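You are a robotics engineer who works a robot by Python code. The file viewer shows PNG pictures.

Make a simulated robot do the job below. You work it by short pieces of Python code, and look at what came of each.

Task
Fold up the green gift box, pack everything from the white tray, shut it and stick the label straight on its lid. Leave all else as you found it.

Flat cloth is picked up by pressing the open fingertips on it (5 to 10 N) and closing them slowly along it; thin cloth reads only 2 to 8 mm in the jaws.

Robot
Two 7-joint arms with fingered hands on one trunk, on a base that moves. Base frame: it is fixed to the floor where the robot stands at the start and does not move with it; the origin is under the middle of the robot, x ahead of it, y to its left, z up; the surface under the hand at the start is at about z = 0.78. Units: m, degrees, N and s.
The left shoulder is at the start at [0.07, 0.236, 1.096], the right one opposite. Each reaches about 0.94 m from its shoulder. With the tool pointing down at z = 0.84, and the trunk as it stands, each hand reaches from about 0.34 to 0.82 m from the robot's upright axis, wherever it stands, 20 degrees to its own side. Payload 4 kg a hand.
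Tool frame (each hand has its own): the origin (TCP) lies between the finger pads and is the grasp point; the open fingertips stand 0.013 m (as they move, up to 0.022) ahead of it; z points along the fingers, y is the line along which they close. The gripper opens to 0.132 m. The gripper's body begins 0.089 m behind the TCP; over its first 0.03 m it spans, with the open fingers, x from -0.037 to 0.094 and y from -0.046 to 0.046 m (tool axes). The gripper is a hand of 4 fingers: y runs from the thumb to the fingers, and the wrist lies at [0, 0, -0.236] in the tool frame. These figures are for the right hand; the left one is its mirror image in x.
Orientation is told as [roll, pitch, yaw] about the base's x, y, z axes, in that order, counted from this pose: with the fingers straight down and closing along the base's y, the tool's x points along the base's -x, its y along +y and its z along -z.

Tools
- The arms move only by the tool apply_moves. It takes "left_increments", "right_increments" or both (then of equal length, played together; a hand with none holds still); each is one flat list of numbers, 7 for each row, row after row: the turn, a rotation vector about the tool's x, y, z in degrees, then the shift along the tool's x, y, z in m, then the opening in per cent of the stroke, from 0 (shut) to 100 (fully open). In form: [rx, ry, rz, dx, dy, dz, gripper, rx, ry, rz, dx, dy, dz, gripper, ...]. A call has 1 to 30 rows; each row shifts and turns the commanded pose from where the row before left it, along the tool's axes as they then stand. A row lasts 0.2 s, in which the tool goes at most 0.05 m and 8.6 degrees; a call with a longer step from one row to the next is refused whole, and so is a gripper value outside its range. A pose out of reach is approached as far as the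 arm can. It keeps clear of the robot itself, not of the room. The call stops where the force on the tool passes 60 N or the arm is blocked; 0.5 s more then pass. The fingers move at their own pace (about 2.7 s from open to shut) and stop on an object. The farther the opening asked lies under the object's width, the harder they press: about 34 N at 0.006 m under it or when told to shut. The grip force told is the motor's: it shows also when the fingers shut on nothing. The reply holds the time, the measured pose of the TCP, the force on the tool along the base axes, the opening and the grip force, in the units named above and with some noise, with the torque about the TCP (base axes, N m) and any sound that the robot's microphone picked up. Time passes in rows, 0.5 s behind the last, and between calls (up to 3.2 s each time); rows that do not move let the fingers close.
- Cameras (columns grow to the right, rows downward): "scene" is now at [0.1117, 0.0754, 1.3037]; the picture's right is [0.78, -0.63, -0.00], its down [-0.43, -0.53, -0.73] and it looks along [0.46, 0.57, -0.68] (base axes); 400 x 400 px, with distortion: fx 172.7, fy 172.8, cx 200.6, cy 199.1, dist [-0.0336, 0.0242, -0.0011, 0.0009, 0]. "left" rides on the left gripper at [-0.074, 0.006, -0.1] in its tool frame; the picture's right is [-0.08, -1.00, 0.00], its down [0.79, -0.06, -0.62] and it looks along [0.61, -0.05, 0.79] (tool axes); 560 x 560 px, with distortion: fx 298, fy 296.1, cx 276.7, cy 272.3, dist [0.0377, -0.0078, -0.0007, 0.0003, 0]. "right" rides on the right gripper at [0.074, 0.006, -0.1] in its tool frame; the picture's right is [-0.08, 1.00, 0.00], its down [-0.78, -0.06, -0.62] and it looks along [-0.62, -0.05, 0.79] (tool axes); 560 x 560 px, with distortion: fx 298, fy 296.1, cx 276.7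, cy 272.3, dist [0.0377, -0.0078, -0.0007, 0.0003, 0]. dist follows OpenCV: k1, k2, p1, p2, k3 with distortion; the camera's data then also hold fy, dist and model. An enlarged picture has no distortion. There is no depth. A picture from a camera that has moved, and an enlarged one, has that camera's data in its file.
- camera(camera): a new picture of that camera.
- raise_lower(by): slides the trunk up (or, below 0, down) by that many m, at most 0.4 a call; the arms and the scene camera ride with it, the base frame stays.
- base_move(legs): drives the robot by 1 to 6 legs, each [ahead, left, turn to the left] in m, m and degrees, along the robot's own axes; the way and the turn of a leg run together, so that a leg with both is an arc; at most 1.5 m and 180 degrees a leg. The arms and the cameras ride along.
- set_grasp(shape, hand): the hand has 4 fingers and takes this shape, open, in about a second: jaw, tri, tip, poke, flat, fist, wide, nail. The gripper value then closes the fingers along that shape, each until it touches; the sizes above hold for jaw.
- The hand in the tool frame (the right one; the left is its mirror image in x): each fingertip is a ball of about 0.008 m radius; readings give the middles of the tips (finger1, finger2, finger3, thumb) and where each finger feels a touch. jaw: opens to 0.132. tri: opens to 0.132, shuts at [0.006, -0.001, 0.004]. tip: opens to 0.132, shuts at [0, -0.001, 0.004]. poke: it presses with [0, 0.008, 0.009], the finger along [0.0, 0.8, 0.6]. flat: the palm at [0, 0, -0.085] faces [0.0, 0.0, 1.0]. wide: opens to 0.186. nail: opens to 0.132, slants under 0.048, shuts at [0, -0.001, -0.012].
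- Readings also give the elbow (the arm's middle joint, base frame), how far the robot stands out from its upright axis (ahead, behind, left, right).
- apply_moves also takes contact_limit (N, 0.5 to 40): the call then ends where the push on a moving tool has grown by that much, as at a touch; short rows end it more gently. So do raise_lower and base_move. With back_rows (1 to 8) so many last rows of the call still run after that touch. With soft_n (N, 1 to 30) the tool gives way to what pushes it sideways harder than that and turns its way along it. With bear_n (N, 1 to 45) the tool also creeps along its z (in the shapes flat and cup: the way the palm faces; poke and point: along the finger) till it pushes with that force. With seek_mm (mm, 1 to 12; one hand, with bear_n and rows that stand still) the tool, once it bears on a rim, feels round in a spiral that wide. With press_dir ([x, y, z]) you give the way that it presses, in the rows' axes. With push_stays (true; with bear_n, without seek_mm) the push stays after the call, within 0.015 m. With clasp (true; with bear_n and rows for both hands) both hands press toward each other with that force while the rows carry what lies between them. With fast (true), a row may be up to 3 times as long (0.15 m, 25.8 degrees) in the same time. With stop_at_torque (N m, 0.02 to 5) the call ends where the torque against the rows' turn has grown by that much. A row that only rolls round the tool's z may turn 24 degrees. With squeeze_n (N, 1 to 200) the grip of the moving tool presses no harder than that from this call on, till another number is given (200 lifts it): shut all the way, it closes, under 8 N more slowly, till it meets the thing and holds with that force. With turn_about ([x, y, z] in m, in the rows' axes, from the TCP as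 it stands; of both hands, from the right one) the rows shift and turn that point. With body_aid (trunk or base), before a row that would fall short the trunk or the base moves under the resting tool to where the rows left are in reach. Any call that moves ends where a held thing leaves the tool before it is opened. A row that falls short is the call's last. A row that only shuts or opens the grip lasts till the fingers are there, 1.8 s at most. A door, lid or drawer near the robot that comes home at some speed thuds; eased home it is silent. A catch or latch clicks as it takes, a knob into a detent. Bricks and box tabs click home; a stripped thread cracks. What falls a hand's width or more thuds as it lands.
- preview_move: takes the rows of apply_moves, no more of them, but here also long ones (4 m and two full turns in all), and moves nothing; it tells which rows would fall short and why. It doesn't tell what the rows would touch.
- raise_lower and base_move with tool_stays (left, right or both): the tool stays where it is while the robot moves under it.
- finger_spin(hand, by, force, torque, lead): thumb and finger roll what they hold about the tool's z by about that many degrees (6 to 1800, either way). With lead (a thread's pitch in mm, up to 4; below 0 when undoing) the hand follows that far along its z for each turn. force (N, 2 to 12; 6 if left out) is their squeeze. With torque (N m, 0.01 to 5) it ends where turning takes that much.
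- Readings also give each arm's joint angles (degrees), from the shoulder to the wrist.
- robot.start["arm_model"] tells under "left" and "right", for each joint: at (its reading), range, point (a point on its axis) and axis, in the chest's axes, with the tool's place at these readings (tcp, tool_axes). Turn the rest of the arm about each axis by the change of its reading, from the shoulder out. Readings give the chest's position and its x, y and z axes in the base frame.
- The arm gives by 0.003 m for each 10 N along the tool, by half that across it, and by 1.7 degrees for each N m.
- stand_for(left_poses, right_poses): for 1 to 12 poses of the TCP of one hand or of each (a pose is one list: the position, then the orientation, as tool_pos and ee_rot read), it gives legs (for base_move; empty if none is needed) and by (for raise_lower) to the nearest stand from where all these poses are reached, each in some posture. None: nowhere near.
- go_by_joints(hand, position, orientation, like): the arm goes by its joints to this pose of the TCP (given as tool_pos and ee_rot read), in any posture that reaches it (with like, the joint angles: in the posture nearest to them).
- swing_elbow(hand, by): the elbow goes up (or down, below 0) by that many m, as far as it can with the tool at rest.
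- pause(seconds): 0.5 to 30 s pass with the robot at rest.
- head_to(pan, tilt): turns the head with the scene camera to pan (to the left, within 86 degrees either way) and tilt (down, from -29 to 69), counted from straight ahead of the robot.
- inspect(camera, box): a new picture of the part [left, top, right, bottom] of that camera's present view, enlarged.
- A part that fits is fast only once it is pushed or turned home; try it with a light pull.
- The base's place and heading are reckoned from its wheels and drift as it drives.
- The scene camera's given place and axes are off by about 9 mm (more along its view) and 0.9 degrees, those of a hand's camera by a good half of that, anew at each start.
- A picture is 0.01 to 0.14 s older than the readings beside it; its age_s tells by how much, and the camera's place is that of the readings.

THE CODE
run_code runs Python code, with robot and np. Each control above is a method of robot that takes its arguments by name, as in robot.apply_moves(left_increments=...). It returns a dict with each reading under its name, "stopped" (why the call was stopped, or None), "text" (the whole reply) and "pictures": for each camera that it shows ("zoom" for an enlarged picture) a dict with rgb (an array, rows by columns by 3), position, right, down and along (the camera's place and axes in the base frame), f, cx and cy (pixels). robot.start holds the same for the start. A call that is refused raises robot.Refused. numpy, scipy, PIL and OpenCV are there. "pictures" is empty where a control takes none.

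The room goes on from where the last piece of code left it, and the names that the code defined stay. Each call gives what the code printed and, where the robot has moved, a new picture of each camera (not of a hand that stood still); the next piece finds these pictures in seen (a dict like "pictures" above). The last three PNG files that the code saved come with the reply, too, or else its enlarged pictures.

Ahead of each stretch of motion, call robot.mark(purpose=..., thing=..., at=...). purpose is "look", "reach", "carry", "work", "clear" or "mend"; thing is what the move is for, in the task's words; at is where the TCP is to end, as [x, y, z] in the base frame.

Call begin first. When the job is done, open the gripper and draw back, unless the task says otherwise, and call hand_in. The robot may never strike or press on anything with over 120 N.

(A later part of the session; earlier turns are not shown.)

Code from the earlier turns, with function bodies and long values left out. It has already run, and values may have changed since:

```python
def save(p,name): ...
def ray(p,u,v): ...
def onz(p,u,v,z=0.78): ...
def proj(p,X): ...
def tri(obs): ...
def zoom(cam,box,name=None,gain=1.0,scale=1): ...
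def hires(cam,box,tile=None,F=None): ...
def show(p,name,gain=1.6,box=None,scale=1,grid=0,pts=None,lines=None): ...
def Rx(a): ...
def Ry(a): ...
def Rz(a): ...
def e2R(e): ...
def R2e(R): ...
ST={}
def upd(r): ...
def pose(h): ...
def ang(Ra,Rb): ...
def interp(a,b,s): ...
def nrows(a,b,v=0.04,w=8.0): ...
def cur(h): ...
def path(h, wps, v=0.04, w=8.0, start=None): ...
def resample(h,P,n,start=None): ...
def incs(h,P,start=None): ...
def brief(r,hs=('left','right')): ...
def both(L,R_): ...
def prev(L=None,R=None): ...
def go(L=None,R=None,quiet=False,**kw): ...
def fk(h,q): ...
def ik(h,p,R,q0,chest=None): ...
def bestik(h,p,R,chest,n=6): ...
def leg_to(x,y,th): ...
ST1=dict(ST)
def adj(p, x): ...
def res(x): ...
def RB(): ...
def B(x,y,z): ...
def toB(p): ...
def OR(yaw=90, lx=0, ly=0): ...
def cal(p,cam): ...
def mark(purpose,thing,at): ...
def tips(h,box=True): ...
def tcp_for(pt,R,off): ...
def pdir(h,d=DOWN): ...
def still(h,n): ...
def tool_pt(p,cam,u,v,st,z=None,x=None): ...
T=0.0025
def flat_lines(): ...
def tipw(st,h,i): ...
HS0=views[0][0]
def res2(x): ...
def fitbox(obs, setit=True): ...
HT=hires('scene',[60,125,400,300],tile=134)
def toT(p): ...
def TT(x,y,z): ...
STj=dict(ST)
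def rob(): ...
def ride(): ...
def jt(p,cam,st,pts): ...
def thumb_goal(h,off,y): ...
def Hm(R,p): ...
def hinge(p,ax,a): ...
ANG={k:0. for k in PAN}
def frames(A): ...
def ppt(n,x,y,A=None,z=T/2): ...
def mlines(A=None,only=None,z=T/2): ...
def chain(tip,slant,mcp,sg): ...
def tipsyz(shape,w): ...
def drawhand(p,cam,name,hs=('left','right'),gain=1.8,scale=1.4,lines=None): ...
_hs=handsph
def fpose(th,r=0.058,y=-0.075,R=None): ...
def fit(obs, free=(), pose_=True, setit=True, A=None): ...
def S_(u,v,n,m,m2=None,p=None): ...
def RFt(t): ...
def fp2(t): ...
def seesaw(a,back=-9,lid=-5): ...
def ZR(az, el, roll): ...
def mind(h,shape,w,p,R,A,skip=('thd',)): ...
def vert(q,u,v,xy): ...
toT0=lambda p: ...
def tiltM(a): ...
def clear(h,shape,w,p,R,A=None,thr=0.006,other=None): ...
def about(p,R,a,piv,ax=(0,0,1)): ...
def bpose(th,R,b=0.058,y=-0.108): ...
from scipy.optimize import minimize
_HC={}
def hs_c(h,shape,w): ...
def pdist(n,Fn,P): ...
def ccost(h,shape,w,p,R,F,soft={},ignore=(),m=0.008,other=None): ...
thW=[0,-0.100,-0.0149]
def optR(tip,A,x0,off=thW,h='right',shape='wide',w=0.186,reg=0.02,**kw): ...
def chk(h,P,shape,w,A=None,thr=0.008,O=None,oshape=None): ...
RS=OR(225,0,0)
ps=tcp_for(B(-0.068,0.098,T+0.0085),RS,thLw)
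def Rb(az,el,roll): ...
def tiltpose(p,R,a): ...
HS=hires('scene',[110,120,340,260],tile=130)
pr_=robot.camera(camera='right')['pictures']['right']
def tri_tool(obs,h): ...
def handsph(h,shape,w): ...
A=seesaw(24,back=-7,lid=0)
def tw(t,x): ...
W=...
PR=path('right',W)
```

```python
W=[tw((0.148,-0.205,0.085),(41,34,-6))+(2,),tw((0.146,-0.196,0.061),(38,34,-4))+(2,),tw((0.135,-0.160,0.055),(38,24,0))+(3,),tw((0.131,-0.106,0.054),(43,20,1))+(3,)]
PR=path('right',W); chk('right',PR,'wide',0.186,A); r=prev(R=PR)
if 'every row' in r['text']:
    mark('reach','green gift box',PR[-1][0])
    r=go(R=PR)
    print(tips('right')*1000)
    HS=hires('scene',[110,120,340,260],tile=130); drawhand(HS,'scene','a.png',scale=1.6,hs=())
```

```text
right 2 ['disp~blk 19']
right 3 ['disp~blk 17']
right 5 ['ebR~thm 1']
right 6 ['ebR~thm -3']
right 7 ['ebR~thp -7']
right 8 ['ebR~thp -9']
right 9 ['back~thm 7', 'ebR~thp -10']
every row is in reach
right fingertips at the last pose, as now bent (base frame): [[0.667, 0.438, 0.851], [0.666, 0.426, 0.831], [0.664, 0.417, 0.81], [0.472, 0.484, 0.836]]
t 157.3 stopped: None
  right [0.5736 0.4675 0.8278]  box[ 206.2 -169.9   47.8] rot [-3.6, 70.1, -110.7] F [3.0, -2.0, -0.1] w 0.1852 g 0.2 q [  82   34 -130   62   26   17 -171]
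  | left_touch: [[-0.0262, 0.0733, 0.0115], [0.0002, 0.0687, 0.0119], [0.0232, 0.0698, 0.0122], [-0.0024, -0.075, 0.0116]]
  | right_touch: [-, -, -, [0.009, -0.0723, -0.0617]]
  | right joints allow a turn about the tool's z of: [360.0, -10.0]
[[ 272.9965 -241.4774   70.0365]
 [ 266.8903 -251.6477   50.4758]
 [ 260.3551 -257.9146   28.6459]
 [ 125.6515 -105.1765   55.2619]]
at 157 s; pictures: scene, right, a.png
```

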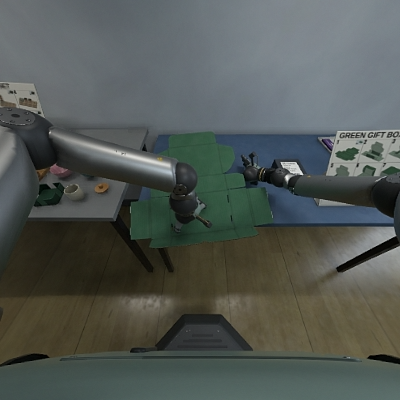

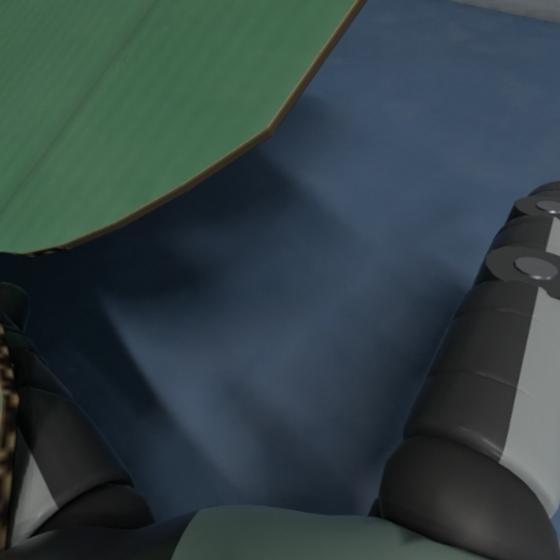

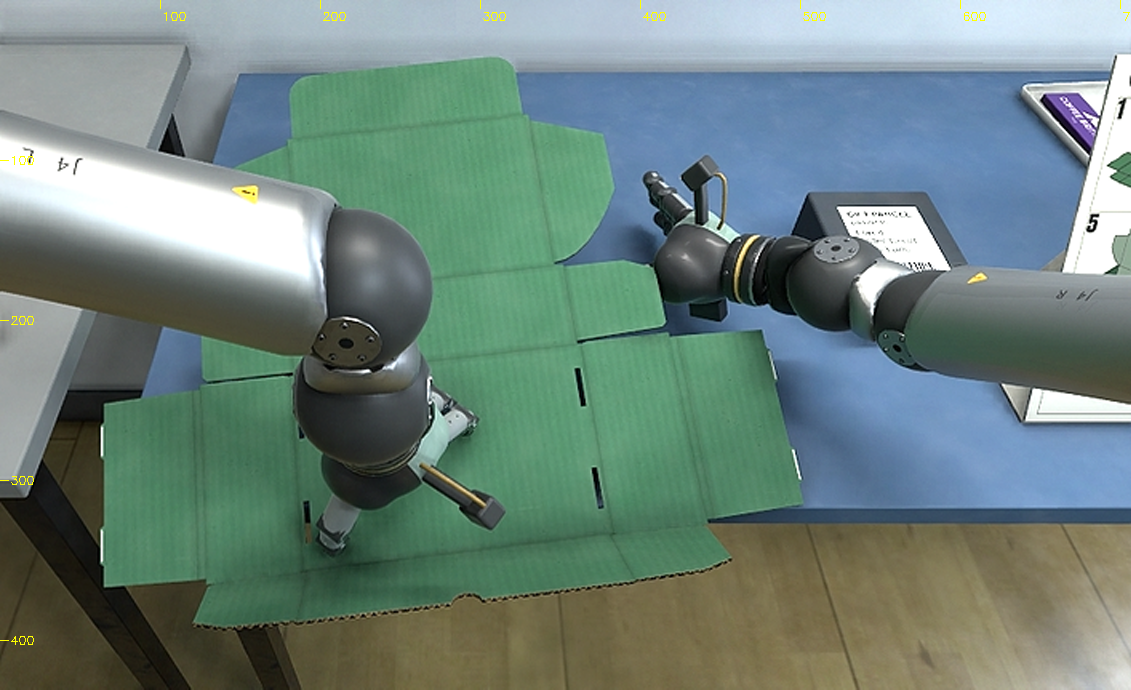

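```python
def bw(th,x,b=0.058,y=-0.109): R=ZR(*x); return (tcp_for(B(*ppt('back',.0836+b,y,{'back':th},z=-0.011)),R,thW),R,100)
PL=path('left',[tiltpose(ps+[0,0,-0.001],RS,a)+(66,1) for a in (22,18,13,8,4,1,0)])
PR=path('right',[tw((0.130,-0.110,0.050),(45,19,1))+(2,),bw(62,(50,19,1))+(5,)])
chk('right',PR[-1:],'wide',0.186,dict(ANG,back=62)); r=prev(PL,PR)
if 'every row' in r['text']:
    mark('work','green gift box',PR[-1][0])
    r=go(PL,PR)
    r=go(L=still('left',4),bear_n=25,push_stays=True)
    print(tips('left')*1000,tips('right')*1000)
    HS=hires('scene',[110,90,300,260],tile=100); drawhand(HS,'scene','a.png',scale=1.3,hs=(),lines=mlines(dict(ANG,back=62)))
```

```text
right 0 ['back~thd -0', 'ebR~thp -10', 'label~wrist 14']
every row is in reach
left fingertips at the last pose, as now bent (base frame): [[0.333, 0.504, 0.788], [0.338, 0.526, 0.788], [0.344, 0.548, 0.788], [0.203, 0.564, 0.788]]
right fingertips at the last pose, as now bent (base frame): [[0.667, 0.455, 0.844], [0.668, 0.443, 0.824], [0.667, 0.435, 0.802], [0.468, 0.478, 0.828]]
t 159.3 stopped: None
  left [0.2736 0.5427 0.7951]  box[-17.   44.2  15.1] rot [1.3, 0.3, -105.7] F [-2.4, -1.2, 8.3] w 0.1222 g 0.1 q [  97   15 -112   90  -69    5  126]
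  right [0.5714 0.4735 0.8201]  box[ 207.3 -163.6   40.1] rot [-0.1, 70.9, -100.8] F [2.0, 0.9, -4.0] w 0.1853 g 0.1 q [  78   30 -128   52   30   28 -171]
  | left_touch: [[-0.0229, 0.0689, 0.0122], [0.0022, 0.0738, 0.0113], [0.0272, 0.0749, 0.0126], [0.0005, -0.0705, 0.0115]]
  | right_touch: [-, -, -, [0.0052, -0.098, -0.041]]
  | left joints allow a turn about the tool's z of: [310.0, -50.0]
  | right joints allow a turn about the tool's z of: [360.0, -10.0]
t 160.4 stopped: None
  left [0.2739 0.5437 0.7941]  box[-16.2  44.9  14.1] rot [0.9, 0.3, -105.8] F [-1.7, -0.3, 25.5] w 0.1223 g 0.0 q [  96   14 -112   88  -69    6  126]
  | left_mean force: [-1.49, -0.71, 19.9]
  | left_still pressing with: 25
  | left_touch: [[-0.0225, 0.0744, 0.0118], [-0.0003, 0.0714, 0.0123], [0.0256, 0.0737, 0.0116], [0.0009, -0.0782, 0.0108]]
  | right_mean force: [1.75, 1.04, -3.98]
  | right_touch: [-, -, -, [0.0053, -0.1005, -0.0432]]
  | left joints allow a turn about the tool's z of: [310.0, -50.0]
[[ 15.4862 -20.6046   9.661 ]
 [ 31.8134  -4.5552  10.7807]
 [ 48.7966  11.5491  10.6096]
 [-66.6108  96.0002  10.1716]] [[ 280.9669 -226.6039   64.8225]
 [ 276.5406 -237.4743   45.1862]
 [ 271.3027 -244.5237   23.2454]
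 [ 118.2591 -108.9889   46.3535]]
at 160 s; pictures: scene, right, left, a.png
```

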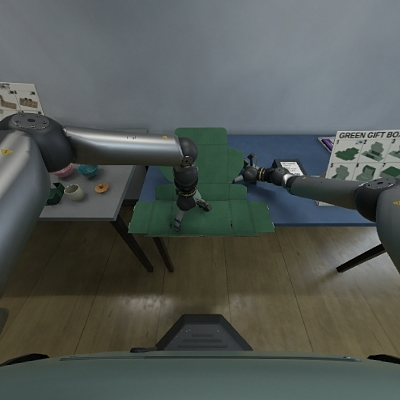

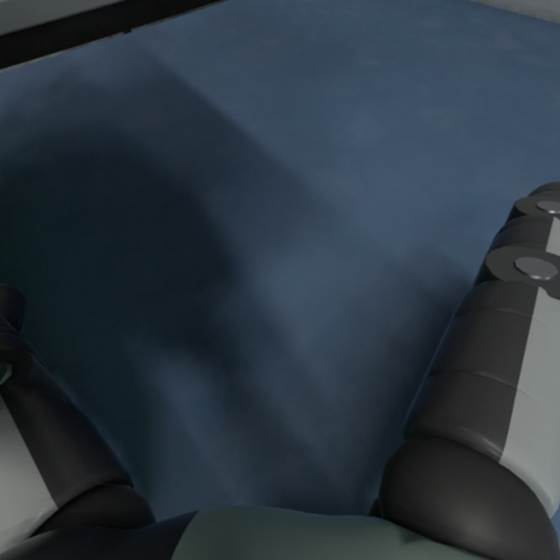

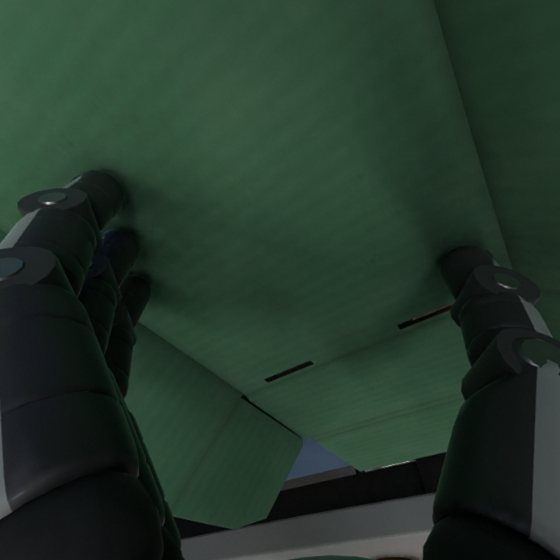

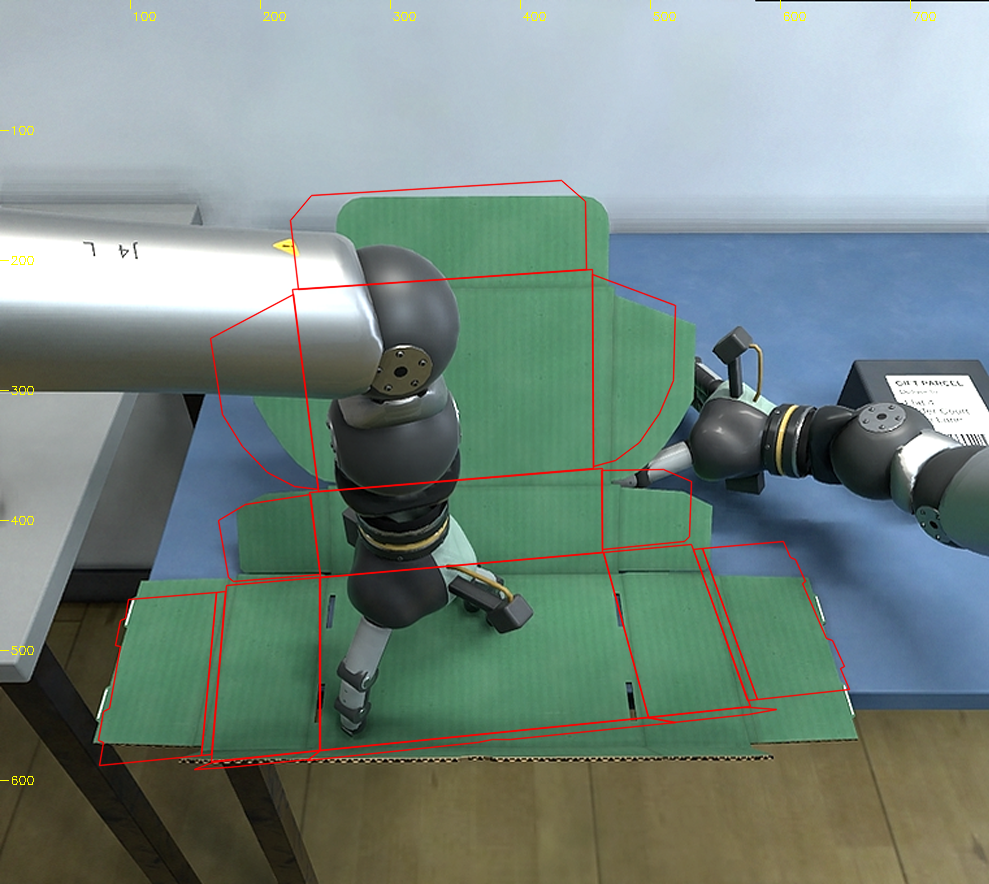

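```python
k=1.3; ANG['back']=55
fit([S_(94,741,'inL',(-.0775,.285)),S_(141,581,'inL',(.0775,.285)),S_(858,739,'inR',(-.0775,-.285)),S_(804,577,'inR',(.0775,-.285)),S_(619,573,'floor',(.0836,-.124)),S_(611,482,'lid',(.16,-.116)),S_(613,287,'lid',(.321,-.116)),S_(470,197,'tuck',(.386,.05),(.386,-.05)),S_(696,324,'wingR',(.289,-.183)),S_(712,505,'ebR',(.142,-.201)),S_(238,507,'ebL',(.142,.201)),S_(600,758,'front',(-.16,.1,T/2),(-.16,-.1,T/2)),(seen['left'],'left',(243,397),'floor',(.0836,.124))],free=['back','lid','front'])
print(tips('left')*1000,tips('right')*1000)
F=frames(ANG); t=tips('right')[3]; print('thumb in wall frame',(np.linalg.inv(F['back'])@np.r_[t,1])[:3]*1000-[83.6,0,0])
p,R=pose('right'); t=toB(p+R@np.array([0.0053,-0.1005,-0.0432])); print('touch',(np.linalg.inv(F['back'])@np.r_[t,1])[:3]*1000-[83.6,0,0])
Z=zoom('scene',[205,150,272,217],'a.png',1.8,2)
```

```text
moved [-11.6   0.6] turned -6.2 table [  35. -278.] 0.5 {'back': 49.9, 'lid': 2.7, 'front': 56.2} res [1.0, 0.7, 1.4, 2.0, 1.6, 2.1, 2.2, 2.7, 1.7, 1.9, 1.3, 0.0, 1.8]
[[ 29.2209 -18.1932   9.661 ]
 [ 43.7312  -0.4843  10.7807]
 [ 58.8879  17.3498  10.6096]
 [-64.9169  88.9267  10.1716]] [[ 315.2775 -194.5092   64.8225]
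 [ 312.0435 -205.7919   45.1862]
 [ 307.5924 -213.3627   23.2454]
 [ 140.8862  -95.0366   46.3535]]
thumb in wall frame [ 71.4104 -95.0366 -13.467 ]
touch [  74.5568 -114.8414    3.4182]
at 160 s; pictures: a.png
```

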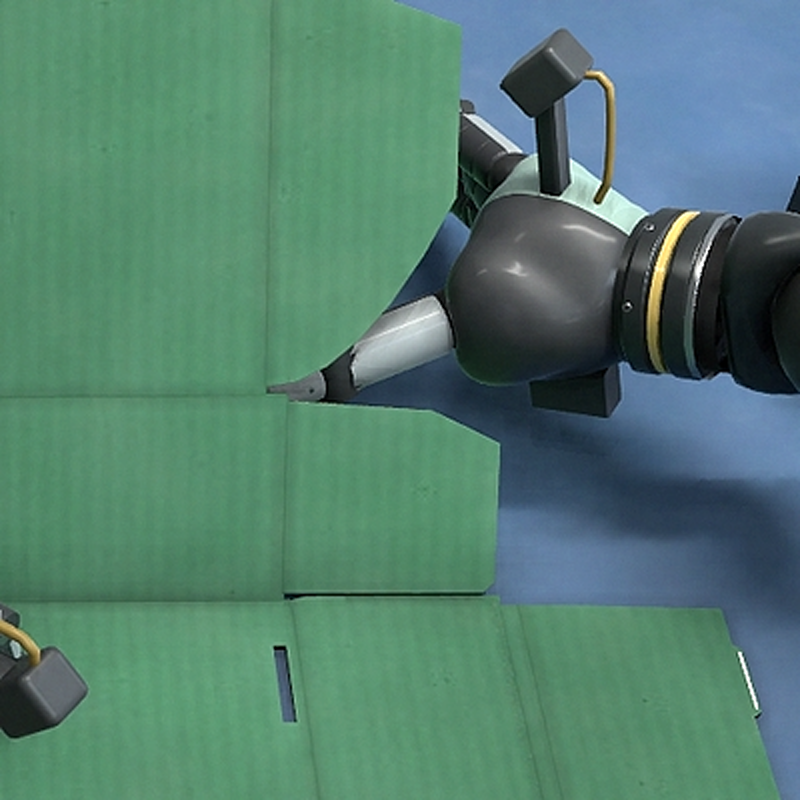

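```python
Ax=dict(ANG,back=140,lid=0); F=frames(Ax); res_=[]
def thoff(w): f,t,_,_=tipsyz('wide',w); return [0,t[0],t[1]]
for w in (0.01,0.06,0.122):
  for tip in ((-0.012,0.05),(-0.012,0.10)):
    for x0 in ([180,30,-20],[225,30,-30],[140,20,-45],[270,40,0]):
        tp=B(tip[0],tip[1],T+0.0095)
        def f(x):
            R=OR(*x); return ccost('left','wide',w,tcp_for(tp,R,thoff(w)),R,F,soft={'floor':(1,0.004),'lid':(0.1,0.003),'tuck':(0.02,0.003),'wingL':(0.1,0.003)},ignore=('thd',),m=0.005)+0.002*(x[1]**2+x[2]**2)
        s=minimize(f,np.array(x0,float),method='Nelder-Mead',options=dict(xatol=0.5,fatol=0.1,maxfev=150,initial_simplex=np.array(x0)+np.r_[np.zeros((1,3)),np.eye(3)*10]))
        R=OR(*s.x); p=tcp_for(tp,R,thoff(w)); res_.append((s.fun,w,tip,np.round(s.x),clear('left','wide',w,p,R,Ax,0.004)))
for x in sorted(res_,key=lambda a:a[0])[:12]: print(x)
```

```text
(np.float64(68.66308330339224), 0.122, (-0.012, 0.1), array([279.,   4.,  19.]), ['floor~thd 0', 'lid~thp -8', 'table~thd 3'])
(np.float64(69.60724507777587), 0.06, (-0.012, 0.1), array([251.,  15., -30.]), ['floor~thd 0', 'lid~palm 3', 'wingL~thp -8', 'table~thd 3'])
(np.float64(70.79080506837147), 0.122, (-0.012, 0.1), array([172., -14., -14.]), ['floor~thd 0', 'lid~thp -9', 'table~thd 3'])
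(np.float64(71.81635936782908), 0.122, (-0.012, 0.05), array([235.,  20., -23.]), ['floor~thd 0', 'lid~thp -9', 'table~thd 3'])
(np.float64(72.42260798628003), 0.122, (-0.012, 0.1), array([264.,  19., -31.]), ['floor~thd 0', 'lid~thp 2', 'wingL~thp -9', 'table~thd 3'])
(np.float64(73.83511727047174), 0.122, (-0.012, 0.05), array([272.,  35.,   3.]), ['floor~thd 0', 'lid~thp -9', 'table~thd 3'])
(np.float64(81.17064583040431), 0.01, (-0.012, 0.05), array([176.,  -3.,  -8.]), ['floor~thd 0', 'lid~thp -13', 'tuck~cam 2', 'table~thd 3'])
(np.float64(83.0450040356815), 0.122, (-0.012, 0.1), array([188.,  47., -18.]), ['floor~thd 0', 'lid~palm -10', 'tuck~wrist -14', 'table~thd 3'])
(np.float64(84.62762740955242), 0.122, (-0.012, 0.05), array([190.,  48., -20.]), ['floor~thd 0', 'lid~palm -10', 'tuck~wrist -15', 'table~thd 3'])
(np.float64(87.01641050968409), 0.06, (-0.012, 0.1), array([174., -14., -42.]), ['floor~thd 0', 'lid~f1m -8', 'wingL~thp -9', 'table~thd 3'])
(np.float64(93.21048981089476), 0.06, (-0.012, 0.05), array([198.,  48., -28.]), ['floor~thd 0', 'front~cam 3', 'lid~blk -12', 'tuck~wrist -12', 'wingL~wrist 1', 'table~thd 3'])
(np.float64(94.88037035216679), 0.06, (-0.012, 0.1), array([181.,  42., -21.]), ['floor~thd 0', 'front~cam 3', 'lid~blk -9', 'tuck~wrist -13', 'wingL~wrist -6', 'table~thd 3'])
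at 160 s; pictures: none, as the robot has not moved
```

```python
ANG['lid']=2
def bw(th,x,b=0.067,y=-0.100): R=ZR(*x); return (tcp_for(B(*ppt('back',.0836+b,y,{'back':th},z=-0.0125)),R,thW),R,100)
def xb(th): return (np.interp(th,[50,90,140],[56,53,47]),np.interp(th,[50,90,140],[19,20,20]),1)
W=[bw(t,xb(t),b=np.interp(t,[50,92],[0.071,0.067]),y=np.interp(t,[50,92],[-0.096,-0.10]))+(1,) for t in (56,64,73,82,89,92,85,74,63,53,47)]
PR=path('right',W)
for t,w in zip((56,64,73,82,89,92,85,74,63,53,47),W): print(t,clear('right','wide',0.186,w[0],w[1],dict(ANG,back=t),0.004))
print(clear('left','wide',0.122,*pose('left'),dict(ANG,back=94,lid=4),0.02))
r=prev(R=PR)
if 'every row' in r['text']:
    mark('work','green gift box',W[5][0])
    r=go(R=PR)
    print(tips('right')*1000)
    HS=hires('scene',[110,90,300,260],tile=100); drawhand(HS,'scene','a.png',scale=1.3,hs=(),lines=mlines(dict(ANG,back=47)))
```

```text
56 ['back~thm 1', 'lid~thm 2', 'ebR~thm 0', 'wingR~thm -2']
64 ['back~thm 2', 'lid~thd 3', 'ebR~thm 1', 'wingR~thm -1']
73 ['back~thd 3', 'lid~thd 4', 'ebR~thm 2', 'wingR~thm 1']
82 ['back~thd 3', 'ebR~thm 2', 'wingR~thm 3']
89 ['back~thd 3', 'ebR~thm 3', 'wingR~thm 4']
92 ['back~thd 3', 'ebR~thm 3']
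85 ['back~thd 3', 'ebR~thm 3', 'wingR~thm 3']
74 ['back~thd 3', 'lid~thd 4', 'ebR~thm 2', 'wingR~thm 1']
63 ['back~thm 2', 'lid~thm 3', 'ebR~thm 1', 'wingR~thm -1']
53 ['back~thm 1', 'lid~thm 2', 'ebR~thm 0', 'wingR~thm -3']
47 ['back~thm 0', 'lid~thm 1', 'ebR~thm -1', 'wingR~thm -4', 'label~wrist 13']
['floor~thd -3', 'front~thd 10', 'back~f3d 15', 'lid~wrist 14', 'tuck~wrist 10', 'table~f1d 2']
every row is in reach
right fingertips at the last pose, as now bent (base frame): [[0.666, 0.453, 0.839], [0.666, 0.441, 0.819], [0.665, 0.433, 0.797], [0.465, 0.475, 0.826]]
t 163.6 stopped: None
  right [0.5696 0.471  0.8173]  box[ 232.6 -141.3   37.3] rot [-4.3, 70.7, -105.1] F [-0.1, 0.0, -0.3] w 0.1853 g 0.1 q [  78   30 -129   51   31   28 -169]
  | left_still pressing with: 25
  | left_touch: [[-0.0233, 0.0741, 0.0126], [-0.0014, 0.0755, 0.0115], [0.0216, 0.0726, 0.0113], [-0.0006, -0.0777, 0.0119]]
  | right_touch: [-, -, -, [0.0041, -0.102, -0.0417]]
  | right joints allow a turn about the tool's z of: [360.0, -20.0]
[[ 313.1495 -197.1257   59.2019]
 [ 309.4382 -208.1602   39.5091]
 [ 304.4756 -215.4508   17.5831]
 [ 139.8134  -95.8122   45.2713]]
at 164 s; pictures: scene, right, a.png
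```

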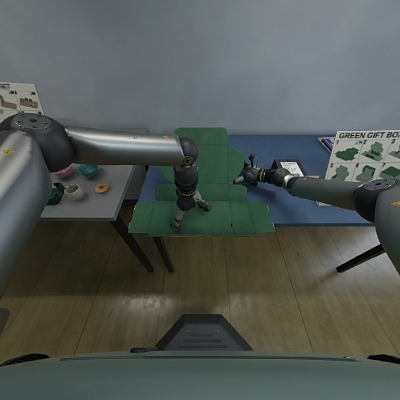

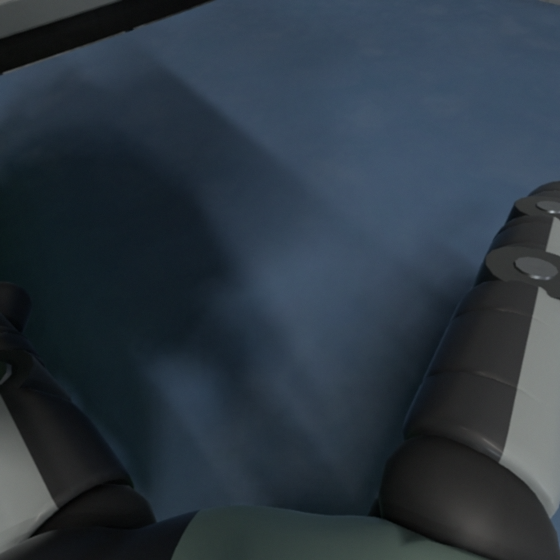

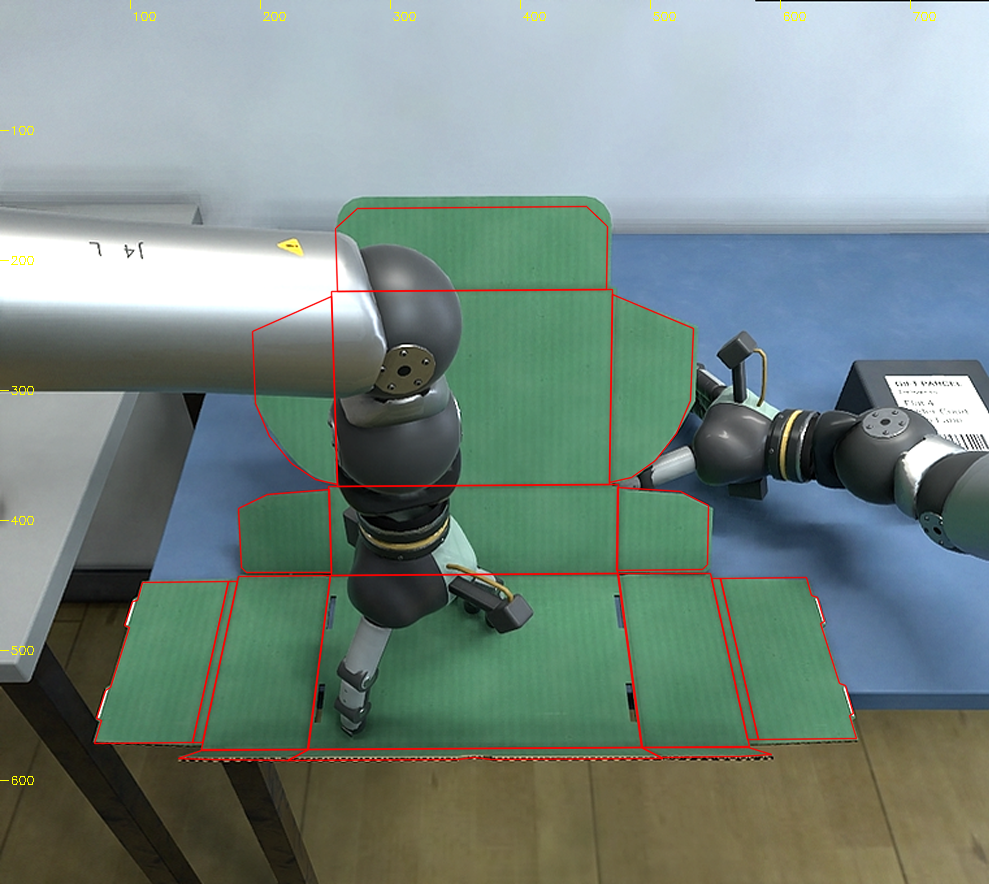

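```python
ANG['back']=49
Rs=OR(90,-1.5,-10); w=0.107; tho=thoff(w)
ph=tcp_for(B(0.060,0.24,T+0.009),Rs,tho)
p,R,g=cur('left')
PL=path('left',[(p+[0,0,0.02],Rz(-4)@R,66,1),(B(-0.005,0.13,0.05),OR(160,0,-5),60,9),(ph+[0,0,0.012],Rs,57.5,9),(ph+[0,0,0.003],Rs,57.5,1)])
chk('left',PL,'wide',0.115); print(clear('left','wide',w,ph,Rs,dict(ANG,back=120),0.02),clear('left','wide',w,ph,Rs,dict(ANG,back=140,front=140),0.02))
r=prev(L=PL)
if 'every row' in r['text']:
    mark('reach','green gift box',ph)
    r=go(L=PL)
    r=go(L=still('left',5),bear_n=35,push_stays=True,press_dir=pdir('left'))
    print(tips('left')*1000)
    HS=hires('scene',[110,90,300,260],tile=100); drawhand(HS,'scene','a.png',scale=1.3,hs=(),lines=mlines())
```

```text
left 19 ['inL~f1d 2', 'table~thd 5']
['outL~f3d 12', 'spL~f3d 8', 'inL~f1d -1', 'wingL~blk 13', 'table~thd 2'] ['efL~f3d 8', 'outL~f3d 12', 'spL~f3d 8', 'inL~f1d -1', 'table~thd 2']
every row is in reach
left fingertips at the last pose, as now bent (base frame): [[0.126, 0.721, 0.782], [0.135, 0.7, 0.786], [0.145, 0.68, 0.79], [0.264, 0.757, 0.784]]
t 168.1 stopped: None
  left [0.2005 0.7284 0.7983]  box[ -2.8 242.2  18.3] rot [1.4, 9.7, 114.0] F [-0.5, -0.8, 19.9] w 0.108 g 0.1 q [ 104   43 -125   95  -56   15  -37]
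  | left_touch: [[-0.0283, 0.0689, 0.0122], -, -, [-0.0054, -0.0695, 0.012]]
  | right_touch: [-, -, -, [0.0069, -0.0992, -0.0422]]
  | left joints allow a turn about the tool's z of: [140.0, -220.0]
t 169.6 stopped: None
  left [0.2006 0.7283 0.7985]  box[ -2.7 242.1  18.5] rot [1.4, 9.3, 113.9] F [-3.0, -2.4, 34.7] w 0.1087 g 0.2 q [ 104   43 -125   95  -57   15  -37]
  | left_mean force: [-2.68, -1.08, 33.25]
  | left_still pressing with: 35
  | left_touch: [[-0.0278, 0.0688, 0.0122], -, -, [-0.0056, -0.0703, 0.0128]]
  | right_mean force: [0.55, 0.2, -0.44]
  | right_touch: [-, -, -, [0.0076, -0.0987, -0.0414]]
  | left joints allow a turn about the tool's z of: [140.0, -220.0]
[[-66.5351 263.8539  11.4824]
 [-65.111  241.4227  14.9222]
 [-64.8885 218.0526  18.2403]
 [ 59.6806 241.4324  13.063 ]]
at 170 s; pictures: scene, left, a.png
```

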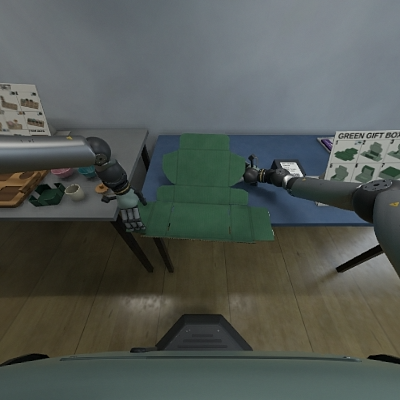

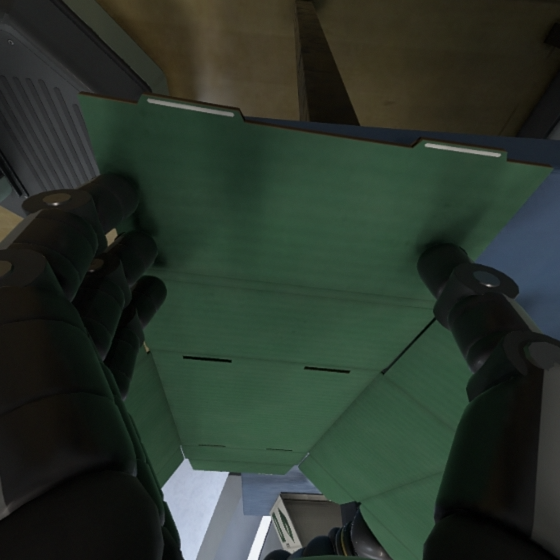

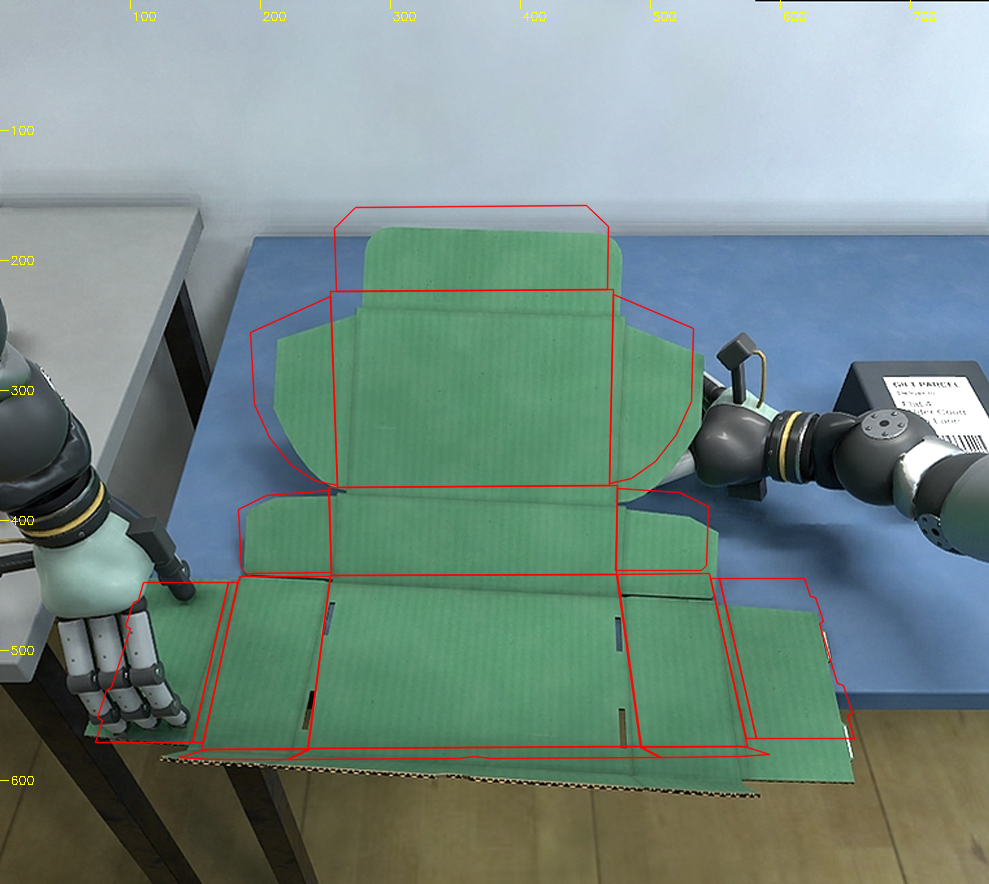

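```python
k=1.3; pl_=seen['left']
fit([S_(854,781,'inR',(-.0775,-.285)),S_(818,612,'inR',(.0775,-.285)),S_(622,595,'floor',(.0836,-.124)),S_(329,580,'floor',(.0836,.124)),S_(345,491,'lid',(.16,.116)),S_(626,317,'lid',(.321,-.116)),S_(356,308,'lid',(.321,.116)),S_(490,228,'tuck',(.386,.05),(.386,-.05)),S_(277,340,'wingL',(.289,.183)),S_(718,533,'ebR',(.142,-.201)),S_(246,514,'ebL',(.142,.201)),S_(600,785,'front',(-.16,.1,T/2),(-.16,-.1,T/2)),(pl_,'left',(383,374),'floor',(.0836,.124)),(pl_,'left',(552,168),'inL',(.0775,.285)),(pl_,'left',(80,94),'inL',(-.0775,.285)),(pl_,'left',(357,503),'lid',(.16,.116))],free=['back','lid','front'])
F=frames(ANG); t=tips('right')[3]; print('thumb in wall frame',(np.linalg.inv(F['back'])@np.r_[t,1])[:3]*1000-[83.6,0,0]); print(tips('left')*1000)
```

```text
moved [-14.    2.5] turned -4.5 table [  21. -275.] -4.1 {'back': 64.7, 'lid': -29.2, 'front': 57.0} res [1.1, 1.1, 1.7, 5.1, 5.6, 4.9, 1.9, 6.6, 3.7, 7.1, 4.1, 0.0, 0.8, 1.7, 0.5, 57.7]
thumb in wall frame [ 71.9507 -86.4933 -48.4026]
[[-73.1256 256.3613  11.4824]
 [-69.9266 234.1137  14.9222]
 [-67.8509 210.8349  18.2403]
 [ 54.471  244.0228  13.063 ]]
at 170 s; pictures: none, as the robot has not moved
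```

```python
ANG.update(back=45,lid=2)
fit([S_(854,781,'inR',(-.0775,-.285)),S_(818,612,'inR',(.0775,-.285)),S_(622,595,'floor',(.0836,-.124)),S_(329,580,'floor',(.0836,.124)),S_(345,491,'lid',(.16,.116)),S_(626,317,'lid',(.321,-.116)),S_(356,308,'lid',(.321,.116)),S_(490,228,'tuck',(.386,.05),(.386,-.05)),S_(277,340,'wingL',(.289,.183)),S_(718,533,'ebR',(.142,-.201)),S_(246,514,'ebL',(.142,.201)),S_(600,785,'front',(-.16,.1,T/2),(-.16,-.1,T/2)),(pl_,'left',(383,374),'floor',(.0836,.124)),(pl_,'left',(552,168),'inL',(.0775,.285)),(pl_,'left',(80,94),'inL',(-.0775,.285)),(pl_,'left',(357,503),'lid',(.16,-.116))],free=['back','lid','front'])
F=frames(ANG); t=tips('right')[3]; print('thumb in wall frame',(np.linalg.inv(F['back'])@np.r_[t,1])[:3]*1000-[83.6,0,0]); print(tips('left')*1000)
def xb(th): return (np.interp(th,[40,90,140],[60,56,52]),np.interp(th,[40,90,140],[19,19,20]),2)
TS=(48,57,67,77,87,97,107,117,126,133,139,144)
W=[bw(t,xb(t),b=np.interp(t,[45,100,140],[0.076,0.064,0.06]),y=np.interp(t,[45,100],[-0.09,-0.098]))+(1,) for t in TS]
for t,w in zip(TS,W): print(t,clear('right','wide',0.186,w[0],w[1],dict(ANG,back=t),0.004),clear('left','wide',0.108,*pose('left'),dict(ANG,back=t),0.012)[-3:])
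r=prev(R=path('right',W))
```

```text
moved [-1.6  1.5] turned 0.2 table [  19. -274.] -3.9 {'back': 41.9, 'lid': -2.6, 'front': 57.9} res [1.0, 1.1, 0.3, 2.9, 1.3, 1.4, 1.9, 5.3, 0.3, 0.9, 4.6, 0.0, 2.0, 1.1, 2.9, 0.7]
thumb in wall frame [ 86.5313 -88.4048 -17.5555]
[[-70.838  255.1145  11.4824]
 [-67.7027 232.8579  14.9222]
 [-65.6938 209.5732  18.2403]
 [ 56.7228 242.4103  13.063 ]]
48 ['back~thm 3', 'lid~thm 2', 'wingR~thp -5'] ['spL~f3d 8', 'inL~f1d 1', 'table~thd 4']
57 ['back~thm 3', 'lid~thm 3', 'ebR~thm 4', 'wingR~thp -3'] ['spL~f3d 8', 'inL~f1d 1', 'table~thd 4']
67 ['back~thd 3', 'lid~thd 4', 'ebR~thm 4', 'wingR~thp -0'] ['spL~f3d 8', 'inL~f1d 1', 'table~thd 4']
77 ['back~thd 3', 'ebR~thm 4', 'wingR~thp 2'] ['spL~f3d 8', 'inL~f1d 1', 'table~thd 4']
87 ['back~thd 3'] ['spL~f3d 8', 'inL~f1d 1', 'table~thd 4']
97 ['back~thd 3'] ['spL~f3d 8', 'inL~f1d 1', 'table~thd 4']
107 ['back~thd 3'] ['spL~f3d 8', 'inL~f1d 1', 'table~thd 4']
117 ['back~thd 3'] ['spL~f3d 8', 'inL~f1d 1', 'table~thd 4']
126 ['back~thd 3'] ['inL~f1d 1', 'wingL~blk 11', 'table~thd 4']
133 ['back~thd 3'] ['spL~f3d 8', 'inL~f1d 1', 'table~thd 4']
139 ['back~thd 3'] ['spL~f3d 8', 'inL~f1d 1', 'table~thd 4']
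144 ['back~thd 3'] ['spL~f3d 8', 'inL~f1d 1', 'table~thd 4']
right hand would fall short: row 8, 9, 11 (row 8: joint 3, 7 at its end (1 is at the shoulder); short by 0.014 m and 1.0 degrees; another posture of the arm reaches the last pose; with body_aid the robot looks for a place from which the rows are in reach)
right fingertips at the last pose, as now bent (base frame): [[0.549, 0.375, 0.841], [0.548, 0.363, 0.821], [0.545, 0.355, 0.799], [0.355, 0.427, 0.829]]
at 170 s; pictures: scene
```

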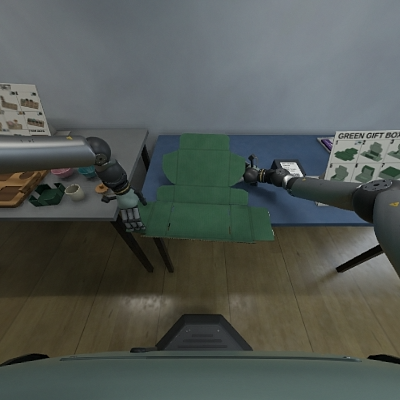

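```python
def xb(th): return (np.interp(th,[40,90,140],[58,56,52]),np.interp(th,[40,90,140],[19,19,20]),np.interp(th,[60,140],[1,9]))
TS=(45,54,64,75,86,97,108,118,127,133,139,144)
W=[bw(t,xb(t),b=np.interp(t,[45,64,100,140],[0.077,0.069,0.063,0.06]),y=np.interp(t,[45,100],[-0.09,-0.098]))+(1,) for t in TS]
for t,w in zip(TS,W): print(t,clear('right','wide',0.186,w[0],w[1],dict(ANG,back=t),0.002))
r=prev(R=path('right',W))
if 'every row' in r['text']:
    mark('work','green gift box',W[-1][0])
    r=go(R=path('right',W[:7]))
    print(tips('right')[3]*1000)
    HS=hires('scene',[110,90,300,280],tile=100); drawhand(HS,'scene','a.png',scale=1.3,hs=(),lines=mlines(dict(ANG,back=108)))
```

```text
45 ['lid~thm 0', 'wingR~thp -7']
54 ['back~thm 2', 'wingR~thp -5']
64 ['back~thm 2', 'ebR~thm 2', 'wingR~thp -1']
75 []
86 []
97 []
108 []
118 []
127 []
133 ['ebR~palm 2', 'table~f3d -3']
139 ['ebR~palm 1', 'table~f3d -8']
144 ['ebR~palm 1', 'table~f3d -8']
every row is in reach
right fingertips at the last pose, as now bent (base frame): [[0.547, 0.366, 0.818], [0.543, 0.355, 0.798], [0.537, 0.348, 0.776], [0.355, 0.427, 0.83]]
t 171.5 stopped: None
  right [0.4889 0.4207 0.8317]  box[ 165.7 -147.    51.7] rot [-16.7, 69.6, -124.2] F [2.8, -0.7, 0.4] w 0.1853 g 0.0 q [  90   43 -142   86   32    7 -173]
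  | left_still pressing with: 35
  | left_touch: [[-0.0284, 0.0681, 0.0133], -, -, [-0.006, -0.07, 0.0131]]
  | right_touch: [-, -, -, [-0.0038, -0.1013, -0.0394]]
  | right joints allow a turn about the tool's z of: [360.0, 0.0]
[ 79.1129 -97.8047  65.8849]
at 171 s; pictures: scene, right, a.png
```

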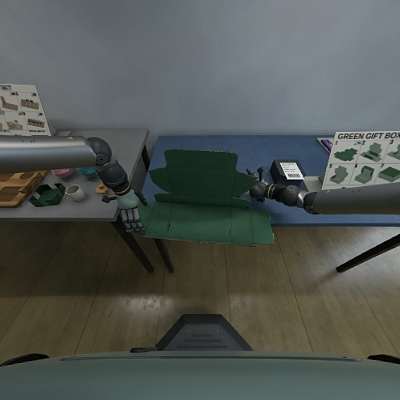

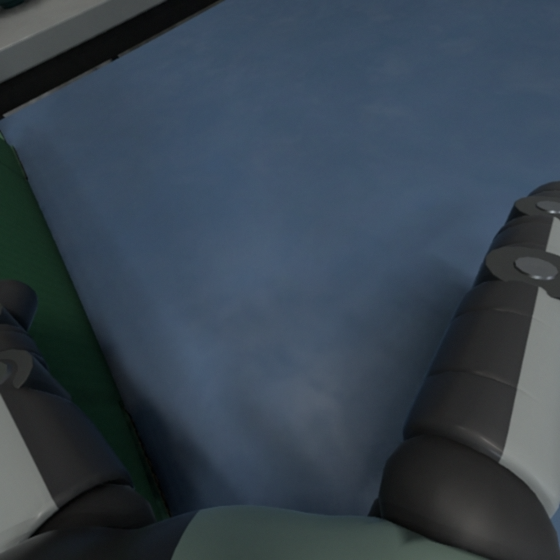

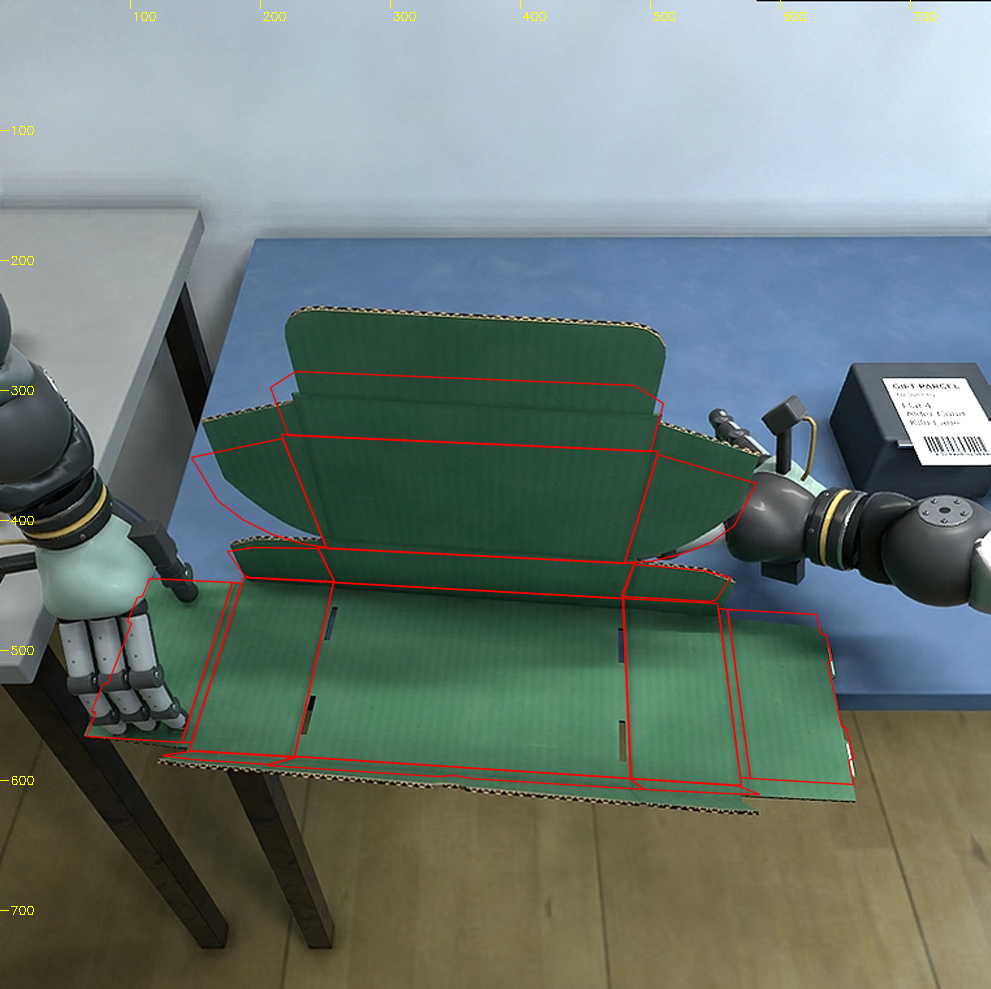

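```python
k=1.3; ANG.update(back=100,lid=0)
fit([S_(856,800,'inR',(-.0775,-.285)),S_(822,627,'inR',(.0775,-.285)),S_(622,605,'floor',(.0836,-.124)),S_(333,583,'floor',(.0836,.124)),S_(322,541,'lid',(.16,.116)),S_(661,417,'lid',(.321,-.116)),S_(294,393,'lid',(.321,.116)),S_(470,314,'tuck',(.386,.05),(.386,-.05)),S_(205,422,'wingL',(.289,.183)),S_(600,799,'front',(-.16,.1,T/2),(-.16,-.1,T/2)),S_(88,735,'inL',(-.0775,.285)),S_(621,720,'floor',(-.0267,-.1193))],free=['back','lid','front'])
F=frames(ANG); t=tips('right')[3]; print('thumb in wall frame',(np.linalg.inv(F['back'])@np.r_[t,1])[:3]*1000-[83.6,0,0])
q=np.array(ST['right_joint angles'],float)
for az in (52,60,68):
  for el in (10,15,20):
    for roll in (3,):
        w=bw(142,(az,el,roll),b=0.062,y=-0.098); qq,e1,e2=ik('right',w[0],w[1],q); print(az,el,roll,np.round(qq),round(e1+e2,1),clear('right','wide',0.186,w[0],w[1],dict(ANG,back=142),0.005))
```

```text
moved [-6.4 -0.4] turned -1.4 table [  13. -274.] -5.4 {'back': 102.8, 'lid': -8.3, 'front': 57.8} res [0.7, 1.0, 2.9, 2.3, 6.1, 2.4, 1.4, 2.5, 1.5, 0.0, 2.9, 0.4]
thumb in wall frame [ 62.0819 -95.2101 -17.2524]
52 10 3 [  82.   41. -147.   84.   53.    5. -172.] 15.4 ['back~thd 3', 'ebR~palm -2', 'inR~blk -5', 'table~blk -2']
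52 15 3 [  88.   43. -147.   89.   43.    3. -172.] 15.8 ['back~thd 3', 'ebR~palm 2', 'inR~blk 5']
52 20 3 [  93.   44. -147.   94.   33.    1. -172.] 14.2 ['back~thd 3']
60 10 3 [  82.   39. -147.   78.   53.   12. -172.] 7.1 ['back~thd 3', 'ebR~palm 3', 'inR~blk -5', 'table~blk -2']
60 15 3 [  86.   40. -147.   82.   45.   12. -172.] 9.5 ['back~thd 3', 'inR~blk 5']
60 20 3 [  91.   41. -147.   86.   37.   11. -172.] 10.5 ['back~thd 3']
68 10 3 [  82.   37. -146.   73.   53.   19. -172.] 0.0 ['back~thd 3', 'inR~blk 2', 'table~blk -2']
68 15 3 [  86.   38. -147.   76.   47.   19. -172.] 2.6 ['back~thd 3']
68 20 3 [  89.   38. -147.   79.   39.   20. -172.] 5.6 ['back~thd 3']
at 171 s; pictures: none, as the robot has not moved
```

```python
def xb(th): return (np.interp(th,[100,135],[59,68]),np.interp(th,[100,135],[19,16.5]),np.interp(th,[100,135],[4.5,4]))
TS=(108,118,127,134,140,146)
W=[bw(t,xb(t),b=np.interp(t,[100,140],[0.063,0.062]),y=-0.098)+(1,) for t in TS]
for t,w in zip(TS,W): print(t,clear('right','wide',0.186,w[0],w[1],dict(ANG,back=t),0.003))
r=prev(R=path('right',W))
mark('work','green gift box',W[-1][0])
r=go(R=path('right',W[:3]))
r=go(R=path('right',W[3:]),contact_limit=5)
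print(tips('right')*1000)
HS=hires('scene',[110,120,300,290],tile=100); drawhand(HS,'scene','a.png',scale=1.3,hs=(),lines=mlines(dict(ANG,back=138,lid=0)))
```

```text
108 []
118 []
127 []
134 []
140 []
146 []
right hand would fall short: row 6 (row 6: joint 3, 7 at its end (1 is at the shoulder); short by 0.008 m and 1.0 degrees; another posture of the arm reaches the last pose; with body_aid the robot looks for a place from which the rows are in reach)
right fingertips at the last pose, as now bent (base frame): [[0.545, 0.416, 0.833], [0.546, 0.406, 0.812], [0.545, 0.398, 0.791], [0.346, 0.42, 0.826]]
t 172.8 stopped: None
  right [0.4629 0.4273 0.8302]  box[ 153.  -128.    50.2] rot [-14.4, 72.7, -111.3] F [2.5, 1.4, 0.8] w 0.1853 g 0.0 q [  89   40 -146   80   41   18 -173]
  | left_still pressing with: 35
  | left_touch: [[-0.0281, 0.0675, 0.0128], -, -, [-0.0054, -0.071, 0.0119]]
  | right_touch: [-, -, -, [-0.0059, -0.108, -0.0172]]
  | right joints allow a turn about the tool's z of: [360.0, 0.0]
t 173.8 stopped: None
  right [0.4573 0.4292 0.824 ]  box[ 148.2 -124.5   44. ] rot [-14.7, 73.0, -109.4] F [0.8, -0.5, 3.3] w 0.1853 g 0.1 q [  87   39 -145   78   42   20 -173]
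  | left_still pressing with: 35
  | left_touch: [[-0.0277, 0.0673, 0.0138], -, -, [-0.0063, -0.0712, 0.0122]]
  | right_touch: [-, -, -, [-0.0058, -0.1111, -0.0103]]
  | right hand out of reach, approached as far as the arm can: row 2 (row 2: joint 3, 7 at its end (1 is at the shoulder); short by 0.008 m and 0.0 degrees)
  | right joints allow a turn about the tool's z of: [360.0, 0.0]
[[ 238.6969 -164.4951   60.9921]
 [ 236.7114 -174.7654   40.6471]
 [ 232.7032 -181.4792   18.3449]
 [  50.3167  -98.1286   55.9657]]
at 174 s; pictures: scene, right, a.png
```

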